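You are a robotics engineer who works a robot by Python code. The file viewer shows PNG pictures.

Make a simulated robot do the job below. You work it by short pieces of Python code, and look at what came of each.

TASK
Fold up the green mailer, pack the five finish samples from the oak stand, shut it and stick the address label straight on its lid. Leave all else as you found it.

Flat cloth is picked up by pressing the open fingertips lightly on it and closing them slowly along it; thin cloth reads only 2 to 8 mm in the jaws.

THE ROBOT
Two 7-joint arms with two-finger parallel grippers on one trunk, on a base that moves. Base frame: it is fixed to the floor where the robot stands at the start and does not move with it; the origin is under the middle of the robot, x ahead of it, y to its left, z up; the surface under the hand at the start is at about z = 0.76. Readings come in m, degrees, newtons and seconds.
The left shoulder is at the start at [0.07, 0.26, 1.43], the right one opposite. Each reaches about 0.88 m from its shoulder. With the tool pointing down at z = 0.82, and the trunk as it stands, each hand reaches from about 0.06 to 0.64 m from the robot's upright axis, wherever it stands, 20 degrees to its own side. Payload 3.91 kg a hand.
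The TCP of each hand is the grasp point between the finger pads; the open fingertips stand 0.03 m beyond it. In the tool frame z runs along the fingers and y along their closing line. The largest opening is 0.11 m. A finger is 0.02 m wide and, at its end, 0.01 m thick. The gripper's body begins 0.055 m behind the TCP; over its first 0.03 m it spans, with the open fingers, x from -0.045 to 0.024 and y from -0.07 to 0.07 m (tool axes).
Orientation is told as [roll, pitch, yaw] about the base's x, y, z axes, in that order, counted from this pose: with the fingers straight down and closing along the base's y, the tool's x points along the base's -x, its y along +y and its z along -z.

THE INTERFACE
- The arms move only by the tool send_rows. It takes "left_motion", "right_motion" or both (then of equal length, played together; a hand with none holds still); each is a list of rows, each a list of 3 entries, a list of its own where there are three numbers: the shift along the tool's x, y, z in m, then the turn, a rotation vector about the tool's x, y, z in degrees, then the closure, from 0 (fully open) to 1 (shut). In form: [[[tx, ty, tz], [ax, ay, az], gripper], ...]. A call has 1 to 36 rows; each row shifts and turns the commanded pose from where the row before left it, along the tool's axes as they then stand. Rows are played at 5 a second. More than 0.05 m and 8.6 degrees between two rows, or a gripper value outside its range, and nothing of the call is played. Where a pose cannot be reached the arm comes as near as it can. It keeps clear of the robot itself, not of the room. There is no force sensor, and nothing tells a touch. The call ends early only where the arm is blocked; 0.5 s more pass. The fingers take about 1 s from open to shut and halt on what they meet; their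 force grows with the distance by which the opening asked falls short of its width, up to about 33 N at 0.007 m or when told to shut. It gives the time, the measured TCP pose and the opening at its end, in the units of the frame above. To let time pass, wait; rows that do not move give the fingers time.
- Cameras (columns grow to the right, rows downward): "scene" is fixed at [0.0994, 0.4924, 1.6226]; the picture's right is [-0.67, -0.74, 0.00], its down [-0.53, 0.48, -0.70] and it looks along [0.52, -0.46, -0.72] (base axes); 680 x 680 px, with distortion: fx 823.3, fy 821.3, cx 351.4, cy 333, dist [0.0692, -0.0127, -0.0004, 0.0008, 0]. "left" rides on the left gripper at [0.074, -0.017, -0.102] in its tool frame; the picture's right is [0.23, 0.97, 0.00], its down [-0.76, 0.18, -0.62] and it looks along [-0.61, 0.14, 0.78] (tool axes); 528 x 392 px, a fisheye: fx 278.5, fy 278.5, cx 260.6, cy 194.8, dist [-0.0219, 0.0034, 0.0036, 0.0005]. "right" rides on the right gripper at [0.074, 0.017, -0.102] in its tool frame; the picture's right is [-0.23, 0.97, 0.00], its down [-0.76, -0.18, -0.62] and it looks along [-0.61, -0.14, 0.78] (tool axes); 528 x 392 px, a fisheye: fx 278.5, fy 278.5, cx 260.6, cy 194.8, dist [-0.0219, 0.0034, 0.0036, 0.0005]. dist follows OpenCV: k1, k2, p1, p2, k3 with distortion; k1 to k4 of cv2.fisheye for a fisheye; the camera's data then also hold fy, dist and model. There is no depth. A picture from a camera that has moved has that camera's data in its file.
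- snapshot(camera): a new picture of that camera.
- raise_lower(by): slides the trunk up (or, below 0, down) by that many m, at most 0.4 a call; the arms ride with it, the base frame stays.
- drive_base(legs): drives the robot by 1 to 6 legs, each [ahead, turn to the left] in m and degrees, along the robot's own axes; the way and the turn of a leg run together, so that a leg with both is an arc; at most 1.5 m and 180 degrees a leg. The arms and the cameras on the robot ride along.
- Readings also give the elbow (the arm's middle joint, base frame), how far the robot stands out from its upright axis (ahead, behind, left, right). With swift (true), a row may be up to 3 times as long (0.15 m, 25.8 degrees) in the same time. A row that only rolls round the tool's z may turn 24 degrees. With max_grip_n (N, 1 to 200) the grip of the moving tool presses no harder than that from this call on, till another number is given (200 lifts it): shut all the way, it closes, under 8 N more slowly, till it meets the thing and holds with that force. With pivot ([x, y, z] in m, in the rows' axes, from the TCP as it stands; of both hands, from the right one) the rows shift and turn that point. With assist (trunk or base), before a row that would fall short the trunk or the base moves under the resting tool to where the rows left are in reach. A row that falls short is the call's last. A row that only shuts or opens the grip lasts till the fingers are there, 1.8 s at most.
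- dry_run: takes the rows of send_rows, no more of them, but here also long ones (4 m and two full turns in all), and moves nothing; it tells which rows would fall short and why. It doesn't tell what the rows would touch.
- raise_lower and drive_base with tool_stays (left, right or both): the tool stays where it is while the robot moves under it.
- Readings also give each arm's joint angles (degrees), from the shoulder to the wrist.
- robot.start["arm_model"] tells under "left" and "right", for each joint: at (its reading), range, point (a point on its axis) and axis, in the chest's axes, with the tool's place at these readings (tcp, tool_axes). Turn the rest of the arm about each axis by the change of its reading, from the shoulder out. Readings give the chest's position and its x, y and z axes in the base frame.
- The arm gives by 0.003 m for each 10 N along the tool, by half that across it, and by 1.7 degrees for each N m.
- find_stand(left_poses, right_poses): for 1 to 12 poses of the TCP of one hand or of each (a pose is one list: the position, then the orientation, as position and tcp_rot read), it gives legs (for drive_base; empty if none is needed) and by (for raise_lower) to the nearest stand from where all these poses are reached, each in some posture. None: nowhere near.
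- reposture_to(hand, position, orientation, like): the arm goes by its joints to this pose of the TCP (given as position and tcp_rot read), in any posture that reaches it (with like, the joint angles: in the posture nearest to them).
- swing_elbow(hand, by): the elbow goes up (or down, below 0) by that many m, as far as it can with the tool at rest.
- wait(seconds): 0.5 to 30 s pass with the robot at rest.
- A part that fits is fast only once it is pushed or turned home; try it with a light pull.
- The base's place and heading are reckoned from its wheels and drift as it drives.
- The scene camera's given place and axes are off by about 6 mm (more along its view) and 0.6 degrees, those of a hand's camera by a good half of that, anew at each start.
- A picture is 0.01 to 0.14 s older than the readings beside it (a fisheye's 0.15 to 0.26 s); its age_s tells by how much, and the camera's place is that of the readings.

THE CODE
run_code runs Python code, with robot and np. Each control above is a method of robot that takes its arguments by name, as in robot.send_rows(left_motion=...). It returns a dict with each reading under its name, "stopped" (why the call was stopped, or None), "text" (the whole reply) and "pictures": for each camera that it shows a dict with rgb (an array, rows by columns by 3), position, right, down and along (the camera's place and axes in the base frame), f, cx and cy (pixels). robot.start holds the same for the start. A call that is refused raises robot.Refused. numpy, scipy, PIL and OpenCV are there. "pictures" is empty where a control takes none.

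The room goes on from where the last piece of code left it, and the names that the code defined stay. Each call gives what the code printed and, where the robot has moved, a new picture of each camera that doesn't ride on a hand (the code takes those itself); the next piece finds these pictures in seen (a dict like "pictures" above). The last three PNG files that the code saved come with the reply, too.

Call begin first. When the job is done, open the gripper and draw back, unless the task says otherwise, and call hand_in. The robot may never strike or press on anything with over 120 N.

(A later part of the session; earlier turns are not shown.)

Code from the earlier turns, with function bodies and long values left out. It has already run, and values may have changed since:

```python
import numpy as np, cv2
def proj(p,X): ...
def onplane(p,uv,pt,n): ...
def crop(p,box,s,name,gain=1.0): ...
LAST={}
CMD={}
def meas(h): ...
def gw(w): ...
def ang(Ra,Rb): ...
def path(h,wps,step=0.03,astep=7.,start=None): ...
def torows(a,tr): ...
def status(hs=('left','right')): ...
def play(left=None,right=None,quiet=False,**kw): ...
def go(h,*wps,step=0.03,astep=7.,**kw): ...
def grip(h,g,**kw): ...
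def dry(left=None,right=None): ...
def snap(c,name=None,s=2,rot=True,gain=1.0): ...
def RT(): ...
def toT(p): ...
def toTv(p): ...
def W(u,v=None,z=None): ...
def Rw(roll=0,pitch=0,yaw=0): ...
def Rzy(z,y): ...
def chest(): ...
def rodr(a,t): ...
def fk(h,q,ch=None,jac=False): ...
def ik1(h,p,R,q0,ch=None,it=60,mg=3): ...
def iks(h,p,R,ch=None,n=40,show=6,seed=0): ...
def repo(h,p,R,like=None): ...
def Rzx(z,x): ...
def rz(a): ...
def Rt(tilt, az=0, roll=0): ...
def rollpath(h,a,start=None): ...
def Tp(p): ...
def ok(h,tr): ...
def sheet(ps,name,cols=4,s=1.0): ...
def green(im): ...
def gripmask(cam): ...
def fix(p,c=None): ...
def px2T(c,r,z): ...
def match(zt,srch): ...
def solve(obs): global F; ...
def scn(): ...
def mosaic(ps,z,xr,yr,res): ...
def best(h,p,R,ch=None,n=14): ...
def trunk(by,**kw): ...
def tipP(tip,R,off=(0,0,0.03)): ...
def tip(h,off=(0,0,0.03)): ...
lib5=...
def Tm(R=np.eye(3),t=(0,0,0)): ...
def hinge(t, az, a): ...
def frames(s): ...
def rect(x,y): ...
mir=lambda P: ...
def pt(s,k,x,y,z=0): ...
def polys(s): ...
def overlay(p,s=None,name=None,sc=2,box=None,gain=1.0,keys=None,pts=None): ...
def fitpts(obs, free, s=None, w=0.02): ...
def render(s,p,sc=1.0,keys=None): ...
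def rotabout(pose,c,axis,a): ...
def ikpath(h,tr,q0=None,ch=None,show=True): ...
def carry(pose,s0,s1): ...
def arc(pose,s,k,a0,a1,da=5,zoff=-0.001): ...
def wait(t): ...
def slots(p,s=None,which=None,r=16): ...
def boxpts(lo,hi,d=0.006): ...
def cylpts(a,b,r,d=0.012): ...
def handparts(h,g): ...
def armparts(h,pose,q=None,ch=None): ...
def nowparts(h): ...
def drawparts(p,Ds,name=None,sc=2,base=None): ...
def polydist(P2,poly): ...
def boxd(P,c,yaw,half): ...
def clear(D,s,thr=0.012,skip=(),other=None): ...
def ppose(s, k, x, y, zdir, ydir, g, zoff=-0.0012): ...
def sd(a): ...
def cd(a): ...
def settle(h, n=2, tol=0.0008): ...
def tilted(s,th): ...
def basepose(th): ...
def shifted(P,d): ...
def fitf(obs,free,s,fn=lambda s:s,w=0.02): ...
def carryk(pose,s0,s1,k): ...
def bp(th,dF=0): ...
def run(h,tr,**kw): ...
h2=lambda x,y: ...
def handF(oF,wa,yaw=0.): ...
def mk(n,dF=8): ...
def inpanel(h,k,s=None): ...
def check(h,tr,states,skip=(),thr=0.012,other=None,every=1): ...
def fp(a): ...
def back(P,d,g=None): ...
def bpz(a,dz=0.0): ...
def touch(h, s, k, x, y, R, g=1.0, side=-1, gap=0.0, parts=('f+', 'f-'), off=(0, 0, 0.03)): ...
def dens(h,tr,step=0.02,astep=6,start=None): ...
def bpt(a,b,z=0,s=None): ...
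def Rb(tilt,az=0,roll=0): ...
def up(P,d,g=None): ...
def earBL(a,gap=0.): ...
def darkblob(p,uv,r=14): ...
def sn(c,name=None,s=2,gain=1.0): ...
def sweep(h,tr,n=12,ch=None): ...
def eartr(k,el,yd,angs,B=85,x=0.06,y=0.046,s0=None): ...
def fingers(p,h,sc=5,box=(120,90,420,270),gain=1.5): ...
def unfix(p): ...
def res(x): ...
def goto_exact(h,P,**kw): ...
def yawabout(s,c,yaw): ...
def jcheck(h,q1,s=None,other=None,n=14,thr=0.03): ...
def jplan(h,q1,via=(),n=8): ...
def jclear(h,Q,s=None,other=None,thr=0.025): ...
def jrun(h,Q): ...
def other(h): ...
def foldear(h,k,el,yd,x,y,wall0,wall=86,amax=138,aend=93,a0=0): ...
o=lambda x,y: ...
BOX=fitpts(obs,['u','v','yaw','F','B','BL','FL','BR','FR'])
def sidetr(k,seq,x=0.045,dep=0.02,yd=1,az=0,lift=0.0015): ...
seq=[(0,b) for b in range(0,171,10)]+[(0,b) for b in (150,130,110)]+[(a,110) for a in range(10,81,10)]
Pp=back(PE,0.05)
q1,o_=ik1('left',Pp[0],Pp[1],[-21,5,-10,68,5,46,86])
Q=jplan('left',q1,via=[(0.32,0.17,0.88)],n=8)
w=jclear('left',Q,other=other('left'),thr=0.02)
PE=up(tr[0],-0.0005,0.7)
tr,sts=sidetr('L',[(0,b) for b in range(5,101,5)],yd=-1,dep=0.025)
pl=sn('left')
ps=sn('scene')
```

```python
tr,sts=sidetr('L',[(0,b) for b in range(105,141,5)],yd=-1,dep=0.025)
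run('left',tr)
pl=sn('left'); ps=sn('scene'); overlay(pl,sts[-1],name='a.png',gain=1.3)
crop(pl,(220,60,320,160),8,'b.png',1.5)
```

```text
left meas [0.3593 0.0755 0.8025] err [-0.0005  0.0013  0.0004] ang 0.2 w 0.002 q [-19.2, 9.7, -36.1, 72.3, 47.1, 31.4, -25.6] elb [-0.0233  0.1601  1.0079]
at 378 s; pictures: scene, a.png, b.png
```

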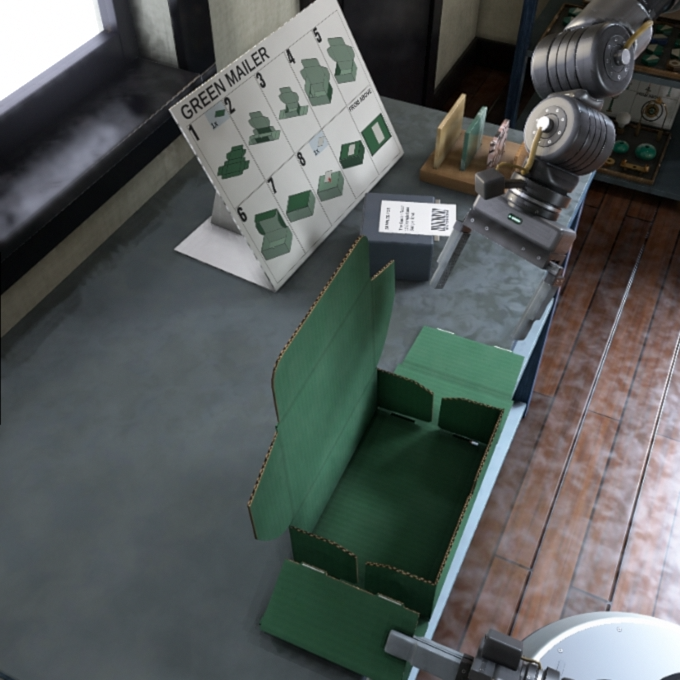

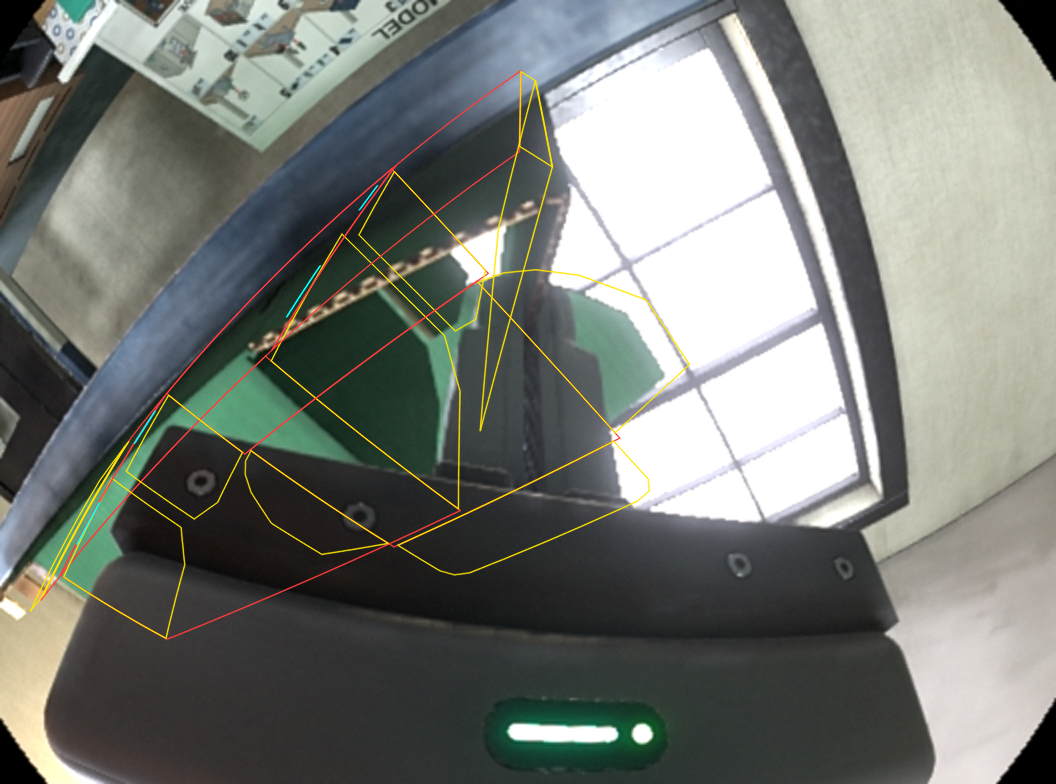

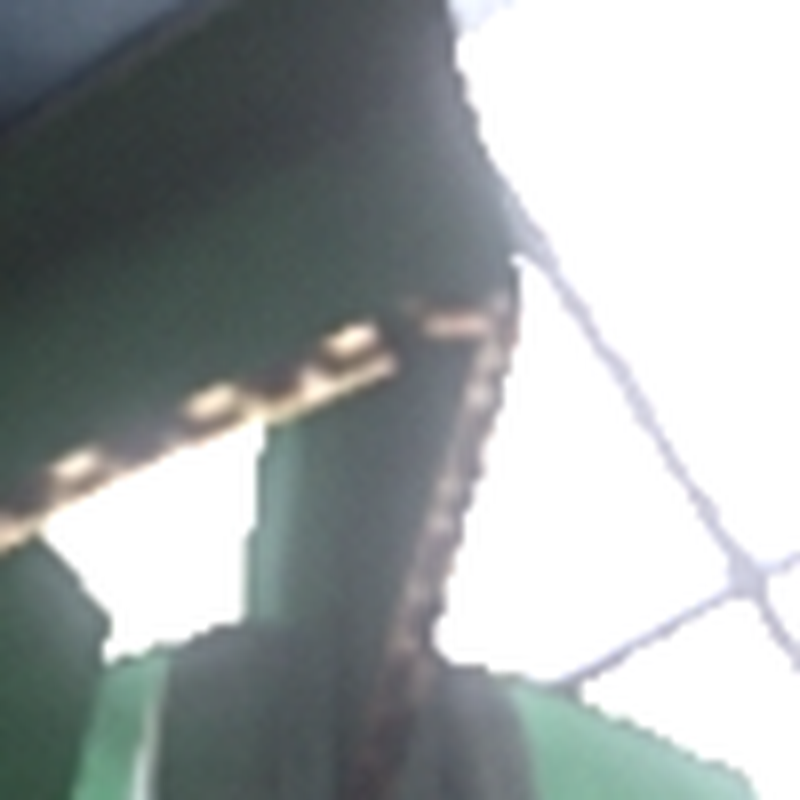

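```python
BOX.update(v=-0.099,u=0.4445,yaw=1.8)
ps=sn('scene')
obs=[(ps,'F',0.077,-0.122,(433.5,582)),(ps,'F',0.077,0.122,(503,409.5)),(ps,'B',0.0785,0.122,(291.5,526)),(ps,'B',0.0785,-0.122,(379,369)),(ps,'R2',0.077,0.0745,(423,326)),(ps,'R2',0.077,-0.0745,(523.5,358))]
BOX=fitpts(obs,['u','v','yaw']); S=dict(BOX,L=8,L1=28,L2=104)
overlay(ps,S,name='b.png',box=(220,300,560,680),sc=2.8)
def holder(h,b=0.045,a=0.012,press=0.0025):
    sg=-1 if h=='right' else 1
    return touch(h,BOX,'base',a,sg*b,Rb(18,-90*sg,180),g=0.45,side=1,gap=-press)
PH=holder('right'); Pp=up(PH,0.11)
q1,o_=ik1('right',Pp[0],Pp[1],[65,25,-105,105,-50,-20,70]); print(o_,q1)
grip('right',0.45,quiet=True)
Q=jplan('right',q1,via=[(0.40,-0.22,0.95)],n=6); w=jclear('right',Q,S,other=other('right'),thr=0.012)
q,_=ik1('right',PH[0],PH[1],q1); print(clear(armparts('right',PH,q),S,0.015,skip=[('f','base'),('f','table')]))
```

```text
{'u': 0.4447, 'v': -0.1003, 'yaw': 2.0039} res [ 1.6  2.5 -0.7 -0.2 -1.3  0.1 -2.8 -1.7  1.7 -0.8  1.8 -2.1]
True [  69.2326   11.1087 -103.6205   89.0374  -53.9584  -14.4268   69.2165]
jclear {}
[]
at 379 s; pictures: scene, b.png
```

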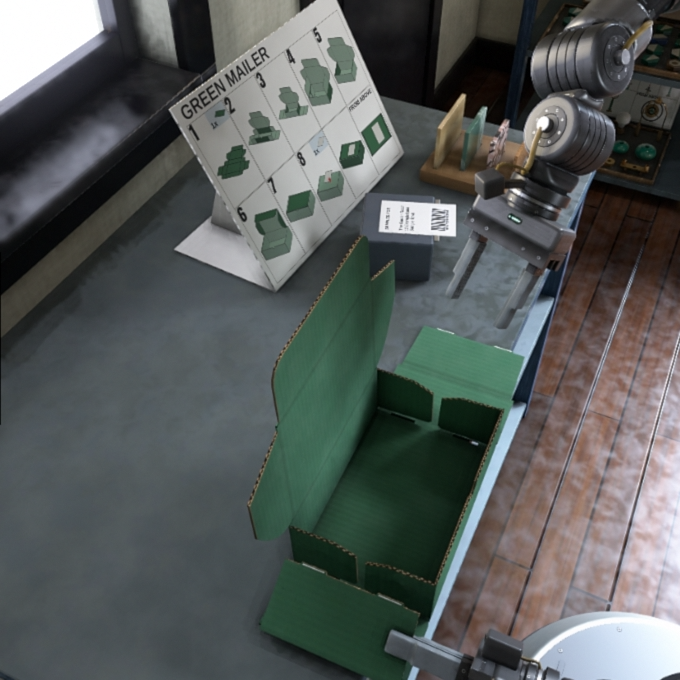

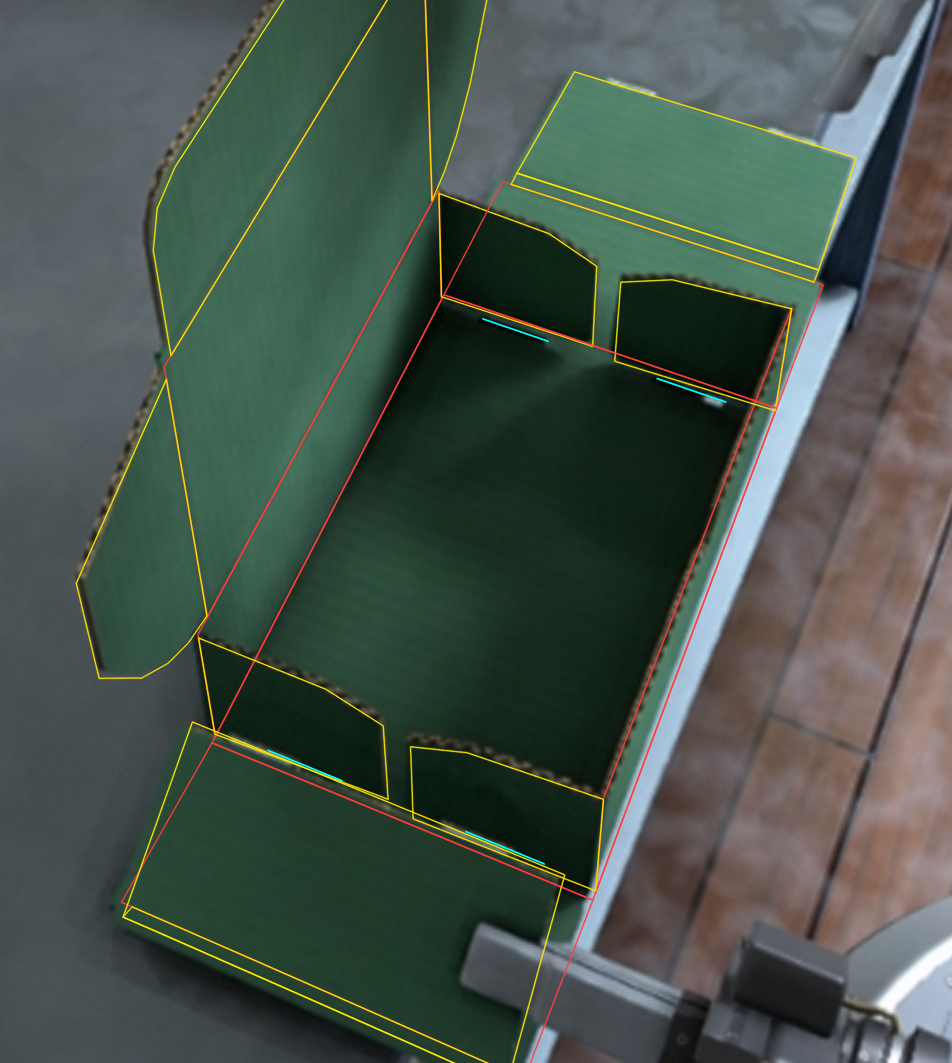

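```python
jrun('right',Q); go('right',up(PH,0.012),quiet=True); go('right',PH,step=0.004)
pl=sn('left'); crop(pl,(220,60,320,160),8,'b.png',1.5); overlay(pl,S,name='a.png',gain=1.3)
def tool_pt(p,h,uv,zt):
    P,R=meas(h); X=onplane(p,[uv],toT(P+R[:,2]*zt),toT(R[:,2]))[0]; return X,(W(X)-P)@R
print(tool_pt(pl,'left',(220+500/8,60+318/8),0.006)); print(tool_pt(pl,'left',(220+385/8,60+345/8),0.000)); print(tool_pt(pl,'left',(126,174),0.000))
print(pt(BOX,'L',0,0.0815))
```

```text
right meas [ 0.4588 -0.1519  0.9044] err [0.     0.0008 0.0002] ang 0.3 w 0.0603 q [67.4, 11.6, -99.9, 89.0, -56.8, -15.6, 68.0] elb [ 0.4196 -0.4555  1.2208]
right meas [ 0.4595 -0.1539  0.7944] err [0.0009 0.0003 0.0021] ang 0.2 w 0.0603 q [57.8, 7.4, -105.5, 69.9, -44.4, -12.9, 53.0] elb [ 0.3912 -0.4283  1.1629]
(array([0.3646, 0.1057, 0.7794]), array([0.0381, 0.0014, 0.006 ]))
(array([0.3587, 0.1009, 0.7752]), array([ 0.0371, -0.0048, -0.    ]))
(array([0.3602, 0.023 , 0.7601]), array([-0.0128, -0.0666, -0.    ]))
[0.3589 0.0217 0.7632]
at 388 s; pictures: scene, b.png, a.png
```

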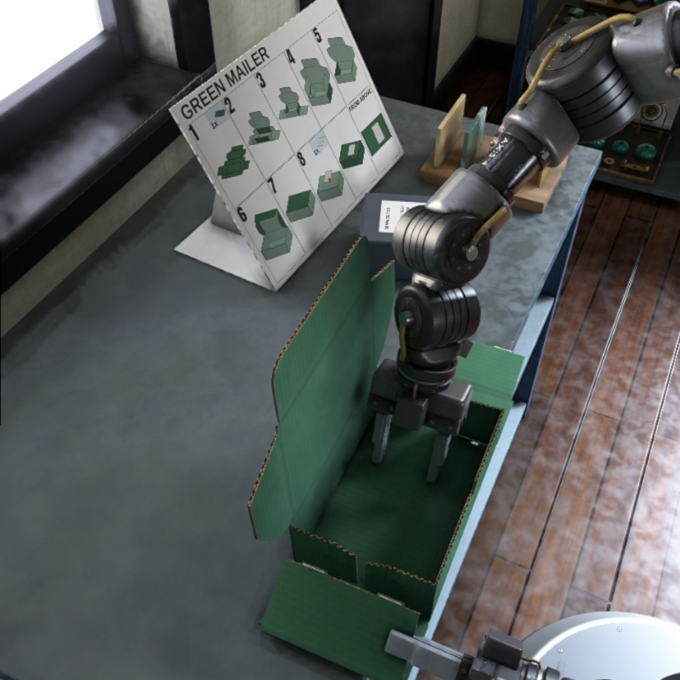

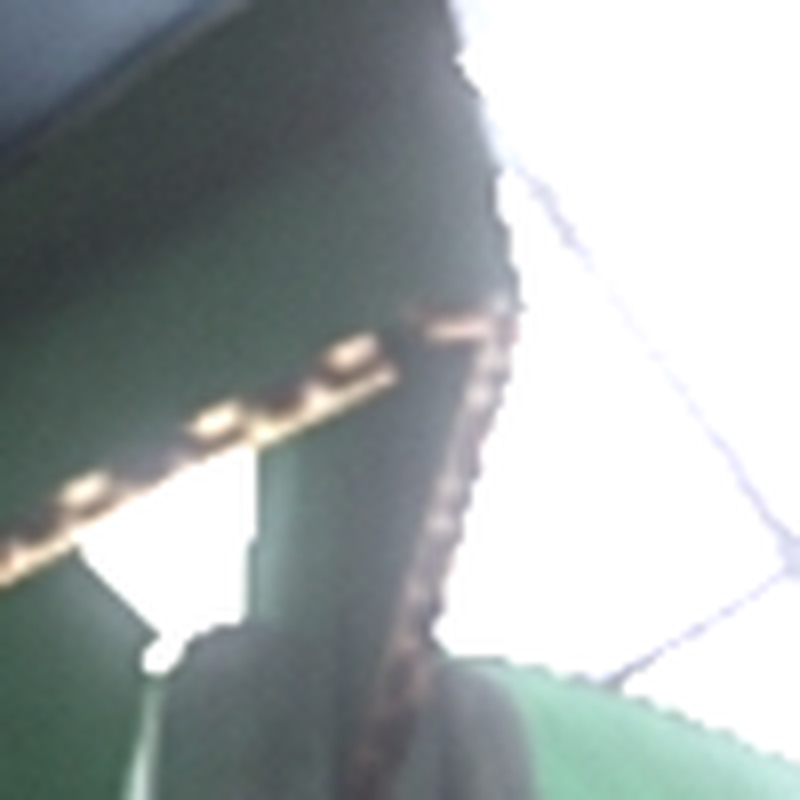

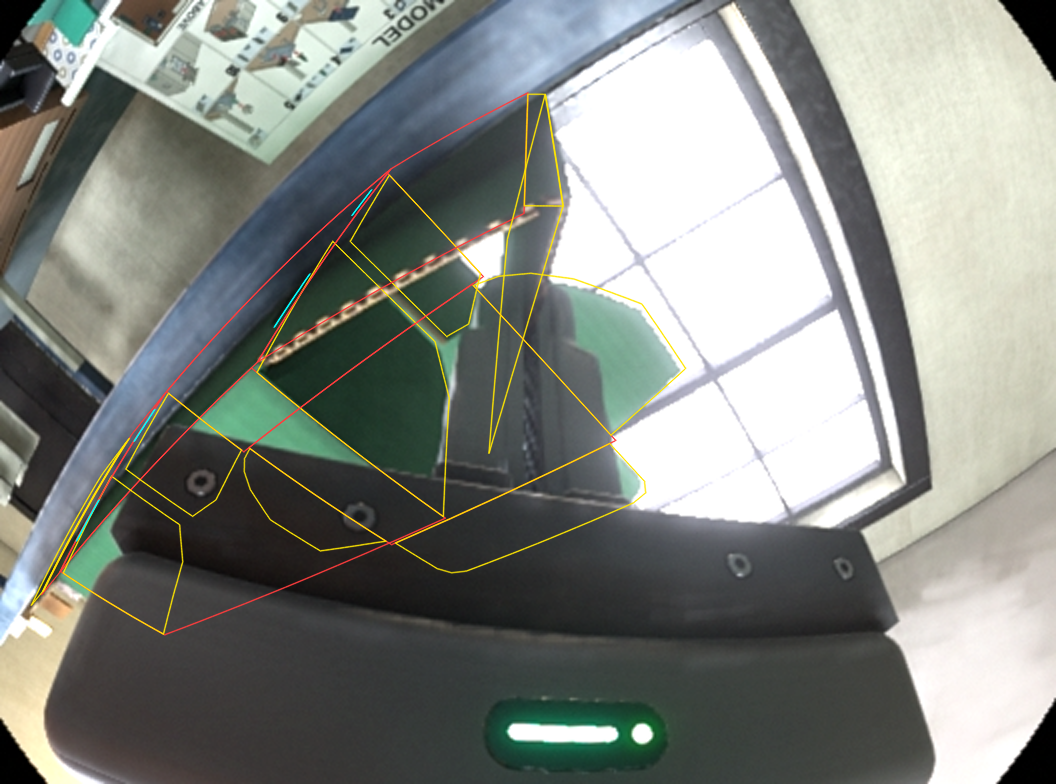

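```python
P0=list(CMD['left']); S0_=dict(S)
def lerp(a,b,n): return [{k:a[k]+(b[k]-a[k])*f for k in a} for f in np.arange(1,n+1)/n]
S1_=dict(S,L=6,L1=80,L2=88)
sts=lerp(S0_,S1_,10); tr=[carryk(P0,S0_,s,'L2') for s in sts]
run('left',tr)
pl=sn('left'); crop(pl,(220,60,320,160),8,'b.png',1.5); overlay(pl,S1_,name='a.png',gain=1.3);
```

```text
left meas [0.3589 0.063  0.7831] err [-0.0013  0.0021  0.0017] ang 0.3 w 0.002 q [-15.0, 8.1, -42.0, 62.9, 55.1, 31.8, -52.4] elb [0.005  0.1461 1.0001]
at 391 s; pictures: scene, b.png, a.png
```

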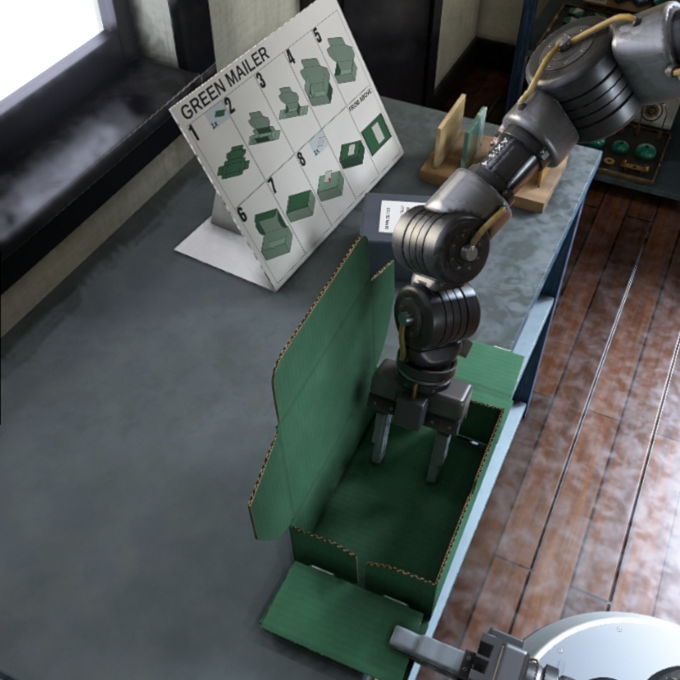

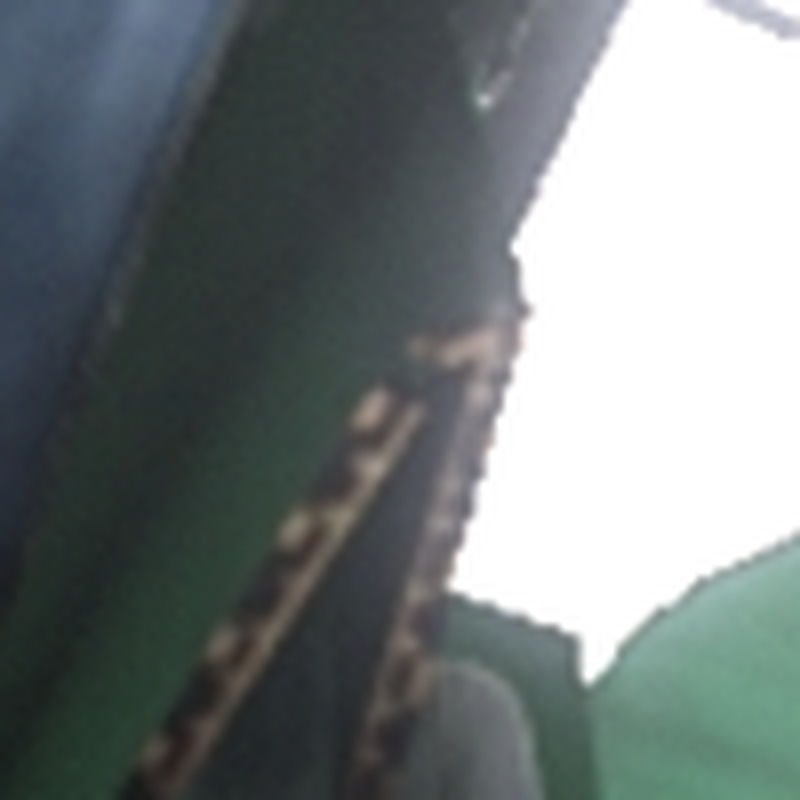

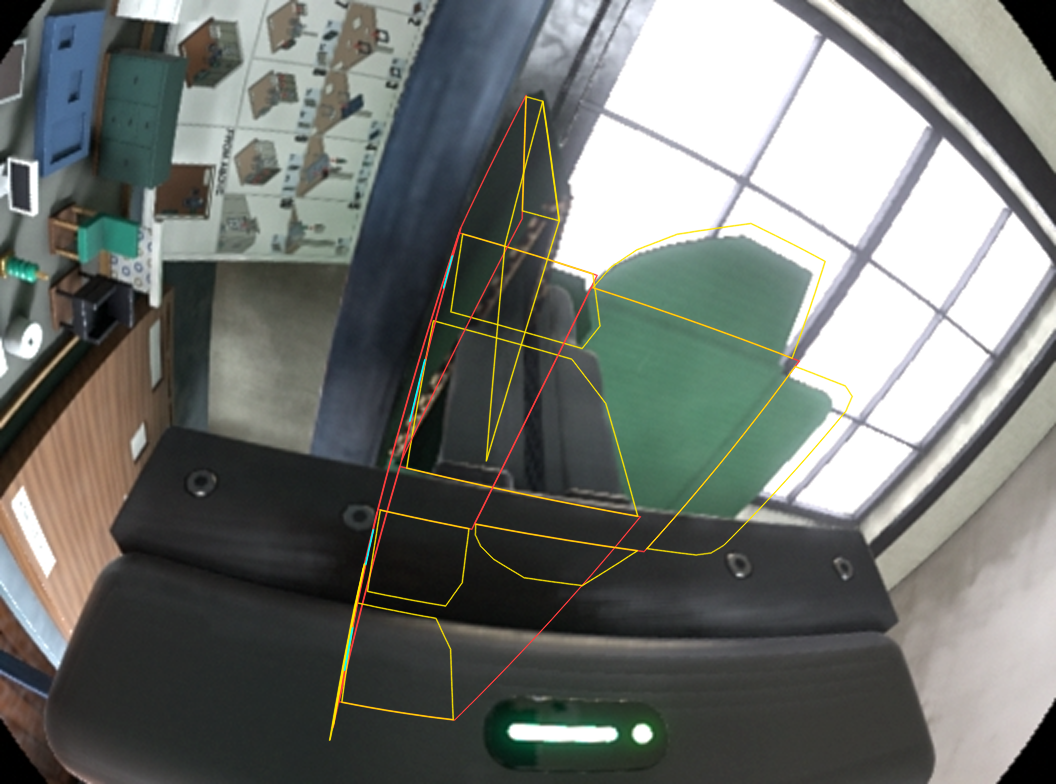

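```python
go('right',up(CMD['right'],-0.003))
ims=[]; P0=list(CMD['left'])
for d in (0.003,0.006,0.009):
    go('left',shifted(P0,(0,-d,0)),step=0.0015)
    pl=sn('left'); ims.append(cv2.resize(np.clip(pl['rgb'][60:160,220:320]*1.6,0,255).astype(np.uint8),None,fx=5,fy=5,interpolation=cv2.INTER_CUBIC))
    if abs(toTv(meas('left')[0]-CMD['left'][0])[1])>0.0055: break
sheet(ims,'a.png',3); status(['right'])
```

```text
right meas [ 0.4596 -0.1539  0.7943] err [0.001  0.0002 0.005 ] ang 0.2 w 0.0603 q [57.8, 7.3, -105.6, 69.6, -44.5, -12.8, 52.9] elb [ 0.3918 -0.4265  1.1611]
left meas [0.3587 0.062  0.7829] err [-0.0015  0.0041  0.0015] ang 0.6 w 0.002 q [-15.0, 7.8, -42.0, 62.7, 55.3, 31.9, -52.7] elb [0.0054 0.1492 0.9977]
left meas [0.3584 0.0601 0.7824] err [-0.0019  0.0052  0.001 ] ang 0.7 w 0.002 q [-14.9, 7.6, -42.1, 62.6, 55.5, 31.8, -53.0] elb [0.0051 0.143  1.0008]
left meas [0.357  0.0577 0.7823] err [-0.0032  0.0058  0.0009] ang 1.0 w 0.002 q [-14.8, 6.9, -41.9, 62.1, 55.7, 32.0, -53.2] elb [0.0096 0.1381 0.9986]
right meas [ 0.4588 -0.155   0.794 ] err [ 0.0002 -0.0008  0.0047] ang 0.5 w 0.0604 q [57.9, 7.3, -105.6, 69.6, -44.8, -12.9, 52.9] elb [ 0.3918 -0.4265  1.1611]
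at 394 s; pictures: scene, a.png
```

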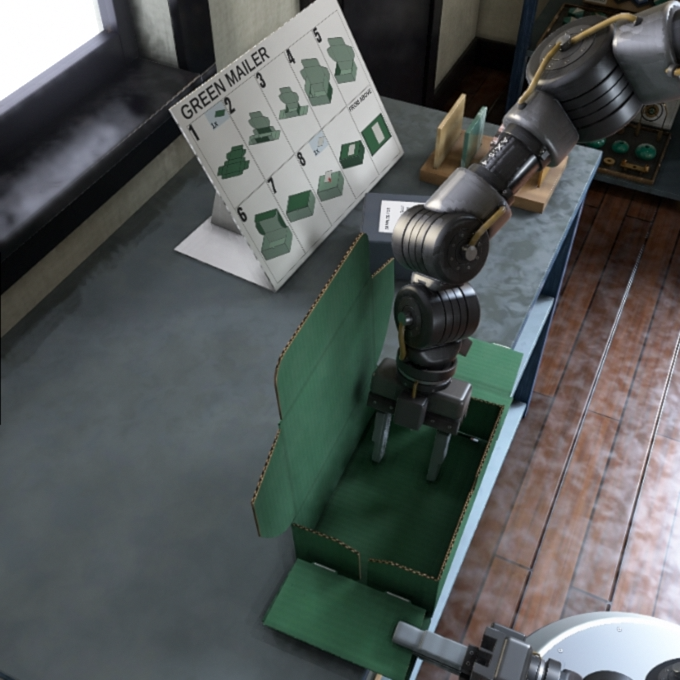

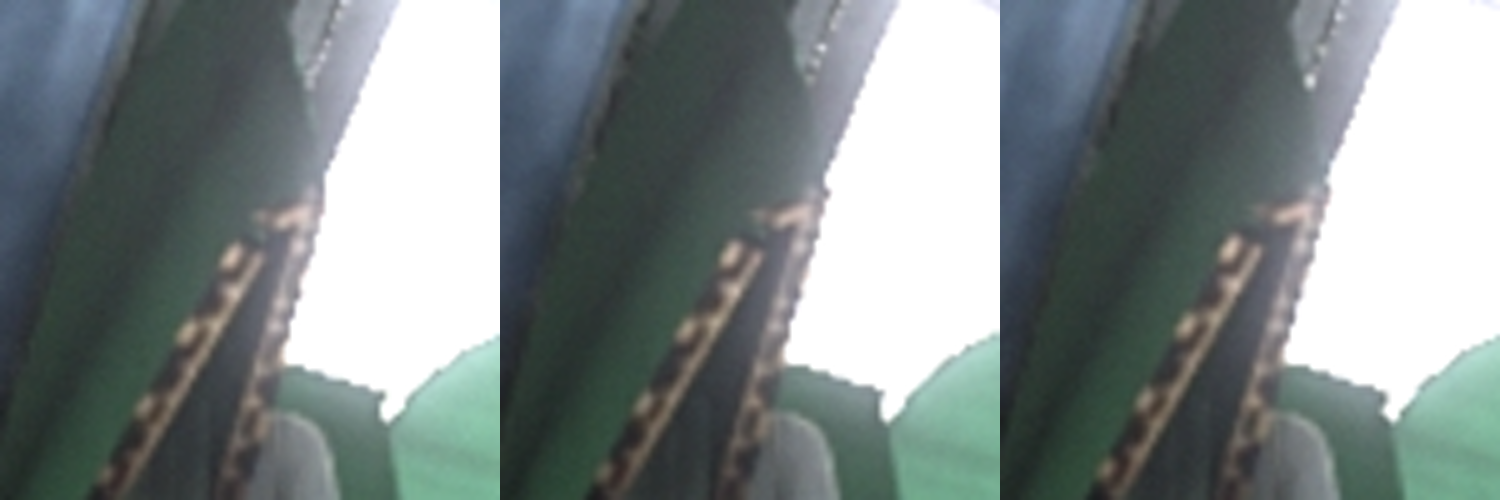

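```python
def section(p,h,zt,xr=(-0.02,0.06),yr=(-0.04,0.02),res=0.0001,gain=1.6):
    P,R=meas(h); xs=np.arange(xr[1],xr[0],-res); ys=np.arange(yr[0],yr[1],res); X,Y=np.meshgrid(xs,ys,indexing='ij')
    Q=toT(np.c_[X.ravel(),Y.ravel(),np.full(X.size,zt)]@R.T+P); uv=proj(p,Q).astype(np.float32).reshape(len(xs),len(ys),2)
    im=np.clip(cv2.remap(p['rgb'],uv[...,0],uv[...,1],cv2.INTER_CUBIC)*float(gain),0,255).astype(np.uint8)
    for i in range(0,im.shape[0],50):
        for j in range(0,im.shape[1],50): im[i:i+2,j:j+2]=(255,0,0)
    return im
a=section(pl,'left',0.0055,res=0.0001)
go('left',shifted(P0,(0,-0.003,0)),step=0.002); go('right',up(CMD['right'],0.002),quiet=True)
pl=sn('left'); b=section(pl,'left',0.0055)
sheet([a,b],'a.png',2)
```

```text
left meas [0.3572 0.0577 0.7824] err [-0.0031 -0.0001  0.001 ] ang 0.9 w 0.002 q [-14.9, 7.0, -41.8, 62.2, 55.5, 32.0, -52.9] elb [0.0058 0.1424 0.9983]
at 395 s; pictures: scene, a.png
```

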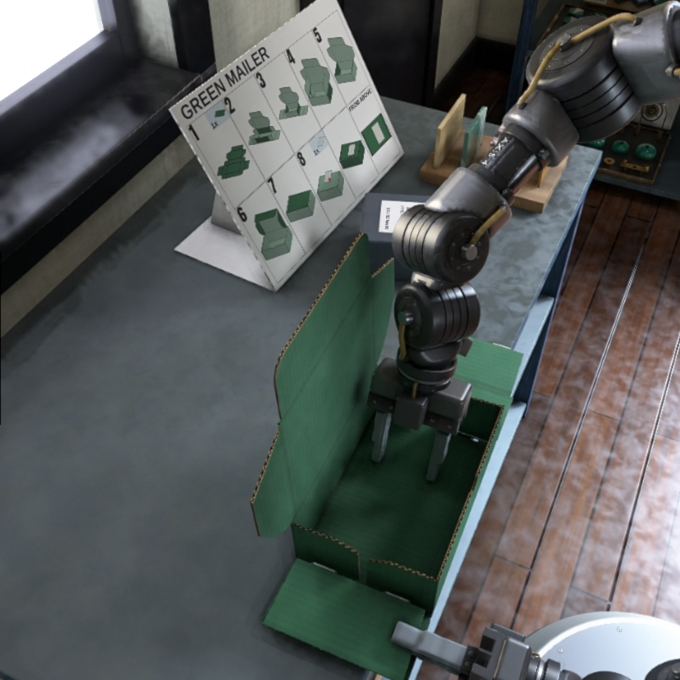

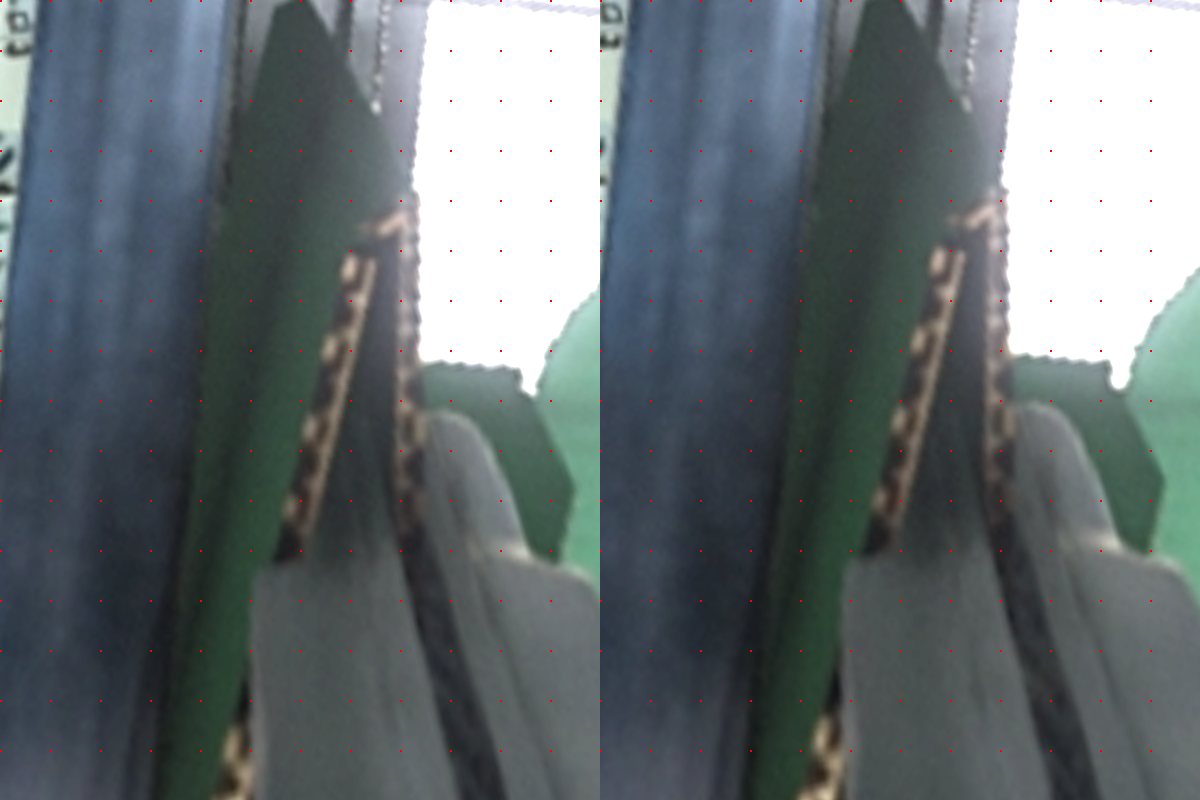

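```python
lib5=lib5.replace("hinge((0.008,0,0),0,s[k+'2'])","hinge((0.0065,0,0),0,s[k+'2'])").replace("rect(0.008,0.077)","rect(0.0065,0.077)").replace("inner=[(0,-0.077),(0.077,-0.0745),(0.077,0.0745),(0,0.077)]","inner=[(0,-0.077),(0.0785,-0.0745),(0.0785,0.0745),(0,0.077)]")
keep=dict(BOX); open('lib5.py','w').write(lib5); exec(lib5); BOX=keep
ps=sn('scene')
obs=[(ps,'F',0.077,-0.122,(438.5,578)),(ps,'F',0.077,0.122,(503,405)),(ps,'B',0.0785,0.122,(295,524)),(ps,'R2',0.0785,-0.0745,(523,352))]
BOX=fitpts(obs,['u','v','yaw'],w=0.1)
S=dict(BOX,L=8,L1=41,L2=125); inpanel('left','L2',S)
P0=[meas('left')[0],CMD['left'][1],1.0]; S0_=dict(S)
sts=lerp(S0_,dict(S,L=6,L1=22,L2=82),12)
sts+=lerp(sts[-1],dict(S,L=45,L1=20,L2=72),8); sts+=lerp(sts[-1],dict(S,L=86,L1=12,L2=52),10)
tr=[carryk(P0,S0_,s,'L2') for s in sts]
check('left',tr,sts,skip=[('f','L2')],other=other('left'),thr=0.008); ok('left',tr)
overlay(ps,S,name='b.png',box=(220,300,560,680),sc=2.8);
```

```text
{'u': 0.4447, 'v': -0.1063, 'yaw': 2.9406} res [ 1.   1.2 -0.4 -0.5 -1.  -0.6  0.5 -0.5]
tip [0.0387 0.0485 0.0016] y [-0.0016 -0.0058 -1.    ] z [ 0.0215 -0.9998  0.0058]
check left 30 {('f-', 'L'): (-1, 0), ('f-', 'F'): (4, 24), ('f-', 'FL'): (4, 24)}
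at 395 s; pictures: scene, b.png
```

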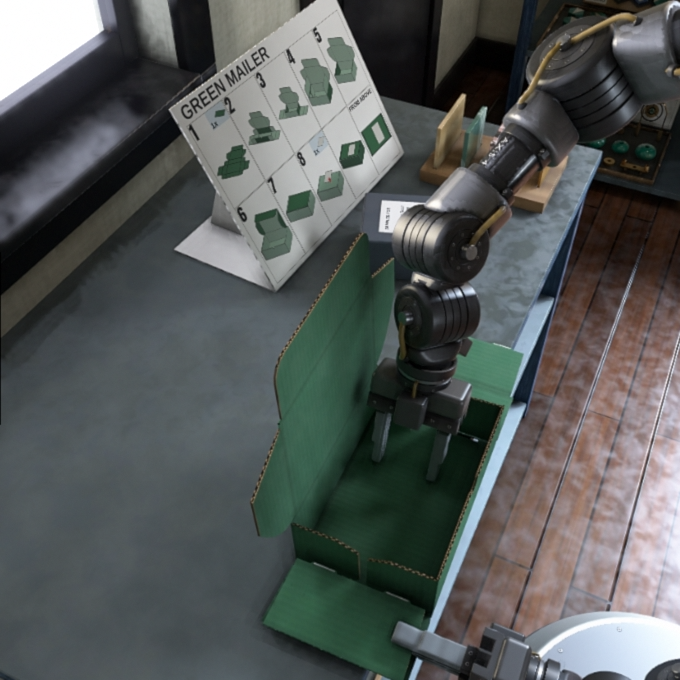

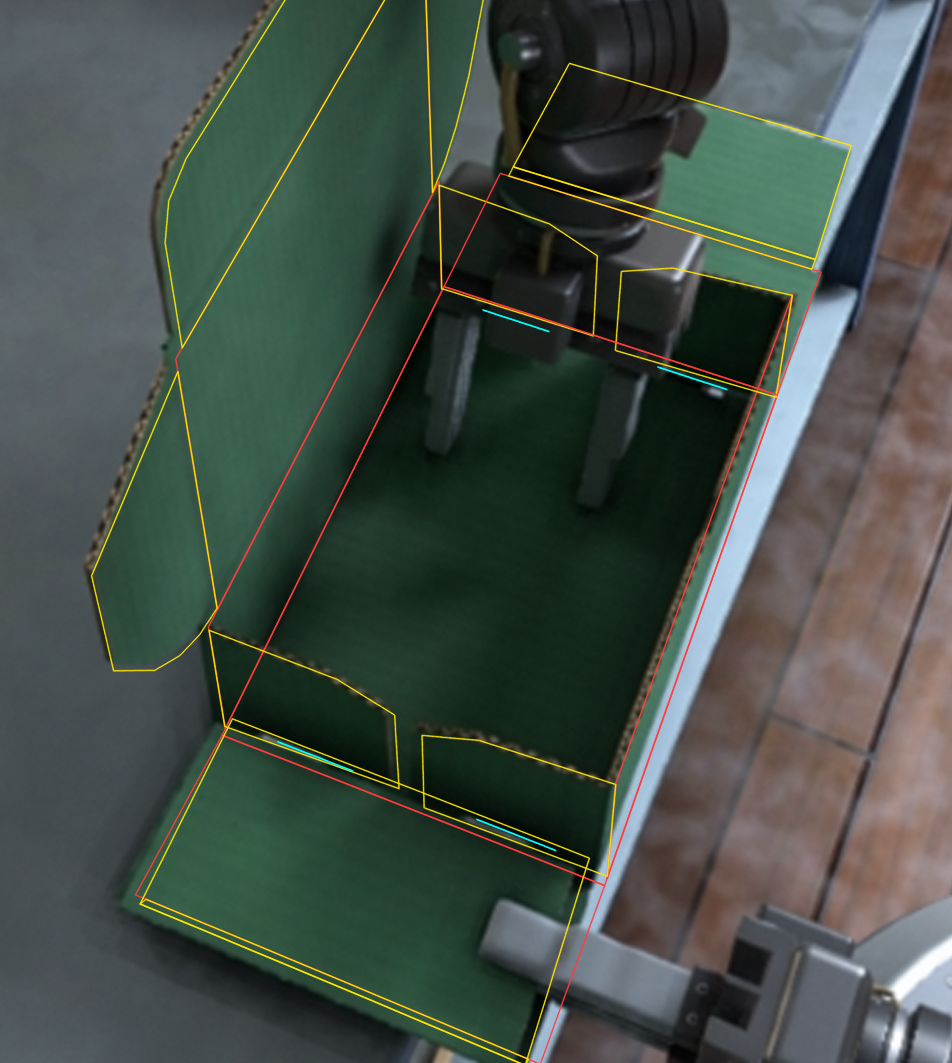

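```python
BOX.update(u=0.447,yaw=2.3); S=dict(BOX,L=8,L1=41,L2=125); S0_=dict(S)
go('right',up(CMD['right'],0.0012),quiet=True); status(['right'])
sts=lerp(S0_,dict(S,L=6,L1=22,L2=82),12)
sts+=lerp(sts[-1],dict(S,L=45,L1=15,L2=62),8); sts+=lerp(sts[-1],dict(S,L=86,L1=8,L2=46),10)
tr=[carryk(P0,S0_,s,'L2') for s in sts]
check('left',tr,sts,skip=[('f','L2'),('f','L')],other=other('left'),thr=0.012)
run('left',tr[:20]); pl=sn('left'); a=overlay(pl,sts[19],gain=1.3,sc=1.5)
run('left',tr[20:]); pl=sn('left'); b=overlay(pl,sts[-1],gain=1.3,sc=1.5); sheet([a,b],'a.png',2)
ps=sn('scene'); overlay(ps,sts[-1],name='b.png',box=(220,300,560,680),sc=2.8);
```

```text
right meas [ 0.4589 -0.1546  0.7942] err [ 0.0003 -0.0004  0.0017] ang 0.4 w 0.0601 q [57.9, 7.3, -105.5, 69.9, -44.9, -13.3, 53.3] elb [ 0.3918 -0.4265  1.1611]
check left 30 {('f-', 'F'): (11, 24), ('f-', 'FL'): (12, 24)}
left meas [0.3578 0.0533 0.8568] err [-0.0002  0.0018  0.001 ] ang 0.9 w 0.0021 q [-23.9, 10.5, -35.9, 88.7, 43.6, 24.0, -19.0] elb [-0.0488  0.1654  1.0178]
left meas [ 0.3599 -0.0082  0.8733] err [-0.0005  0.0022  0.0024] ang 0.9 w 0.0021 q [-21.9, 6.1, -42.9, 89.4, 48.1, 22.0, -42.5] elb [-0.0414  0.1345  1.0111]
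at 402 s; pictures: scene, a.png, b.png
```

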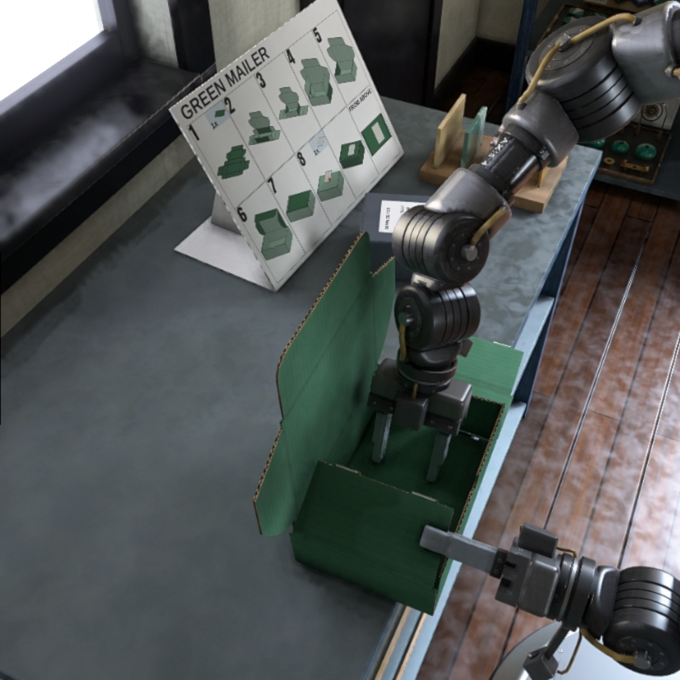

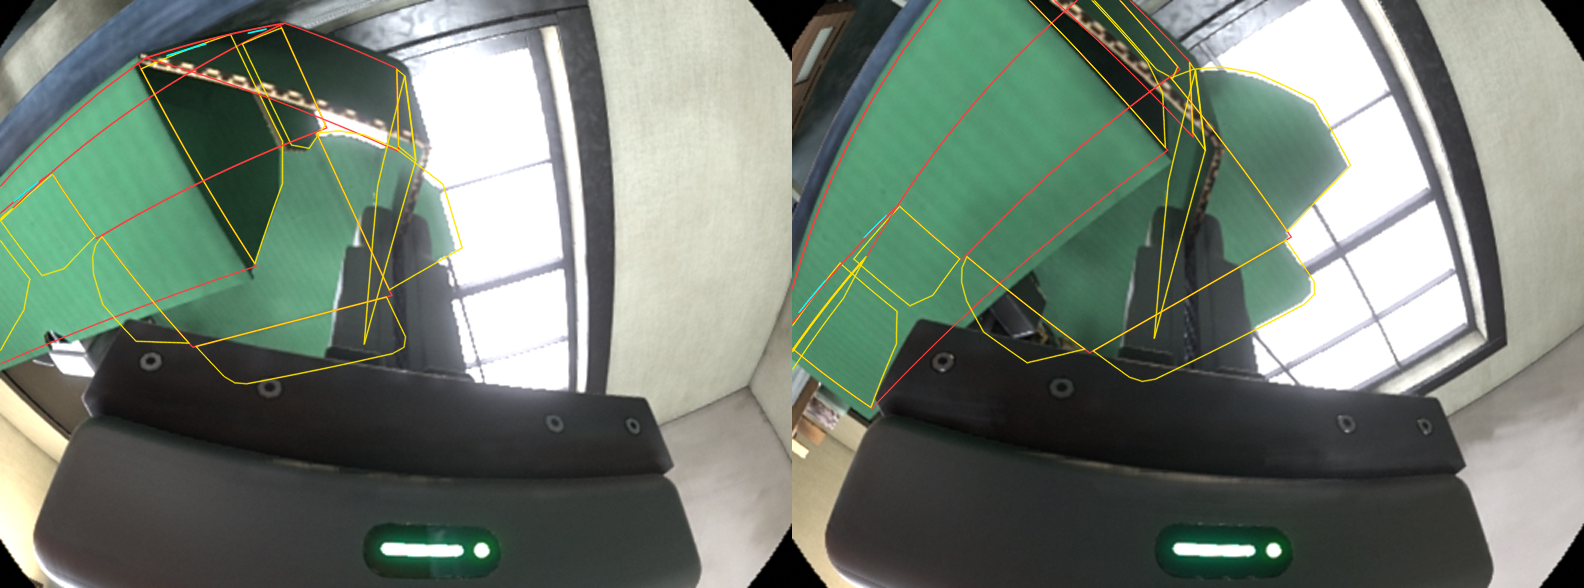

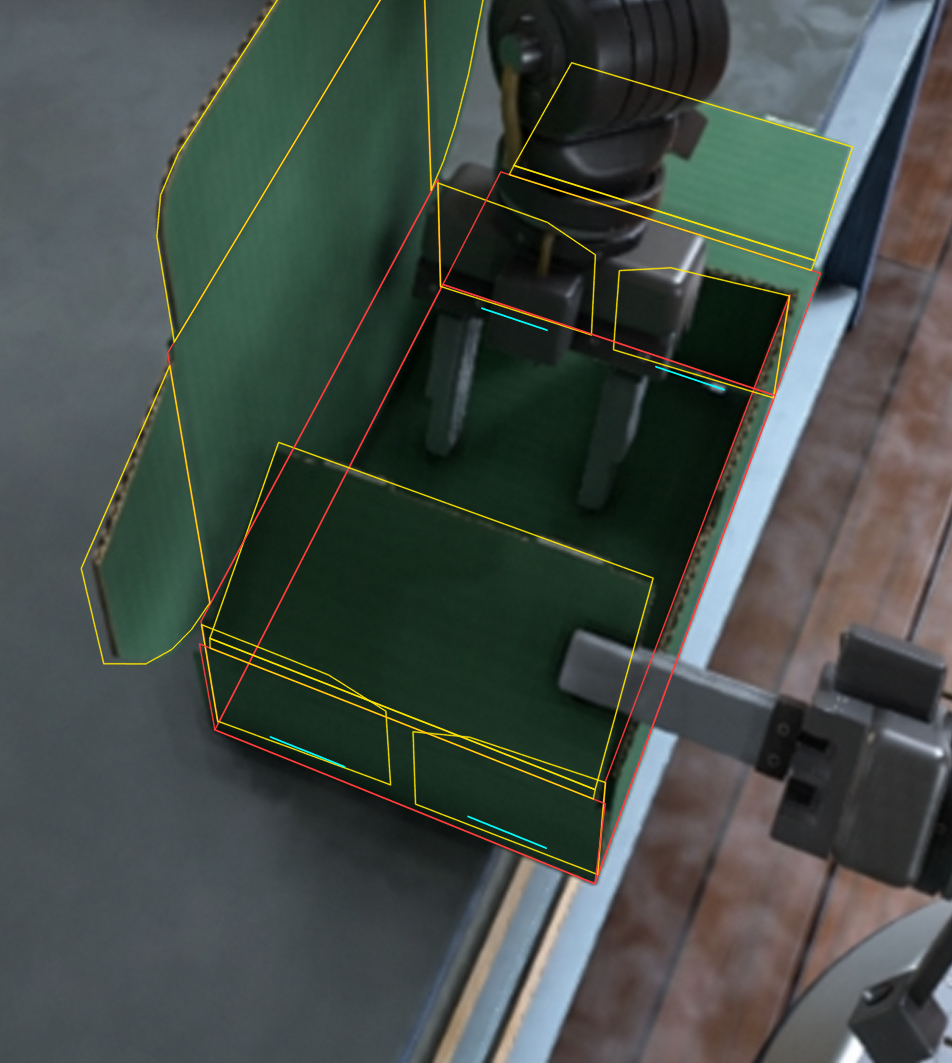

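```python
Sa=sts[-1]; Sb=dict(S,L=55,L1=14,L2=64)
tr=[carryk(P0,S0_,s,'L2') for s in lerp(Sa,Sb,8)]
run('left',tr); grip('left',0.9,quiet=True); grip('left',0.75,quiet=True)
go('left',back(CMD['left'],0.04),step=0.012,quiet=True)
pl=sn('left'); overlay(pl,Sb,name='a.png',gain=1.3)
ps=sn('scene'); overlay(ps,Sb,name='b.png',box=(220,300,560,680),sc=2.8);
```

```text
left meas [0.3578 0.0351 0.8613] err [-0.0008  0.0005  0.0011] ang 1.0 w 0.0021 q [-23.1, 9.6, -38.7, 89.0, 45.7, 23.3, -31.4] elb [-0.0448  0.1568  1.0134]
at 407 s; pictures: scene, a.png, b.png
```

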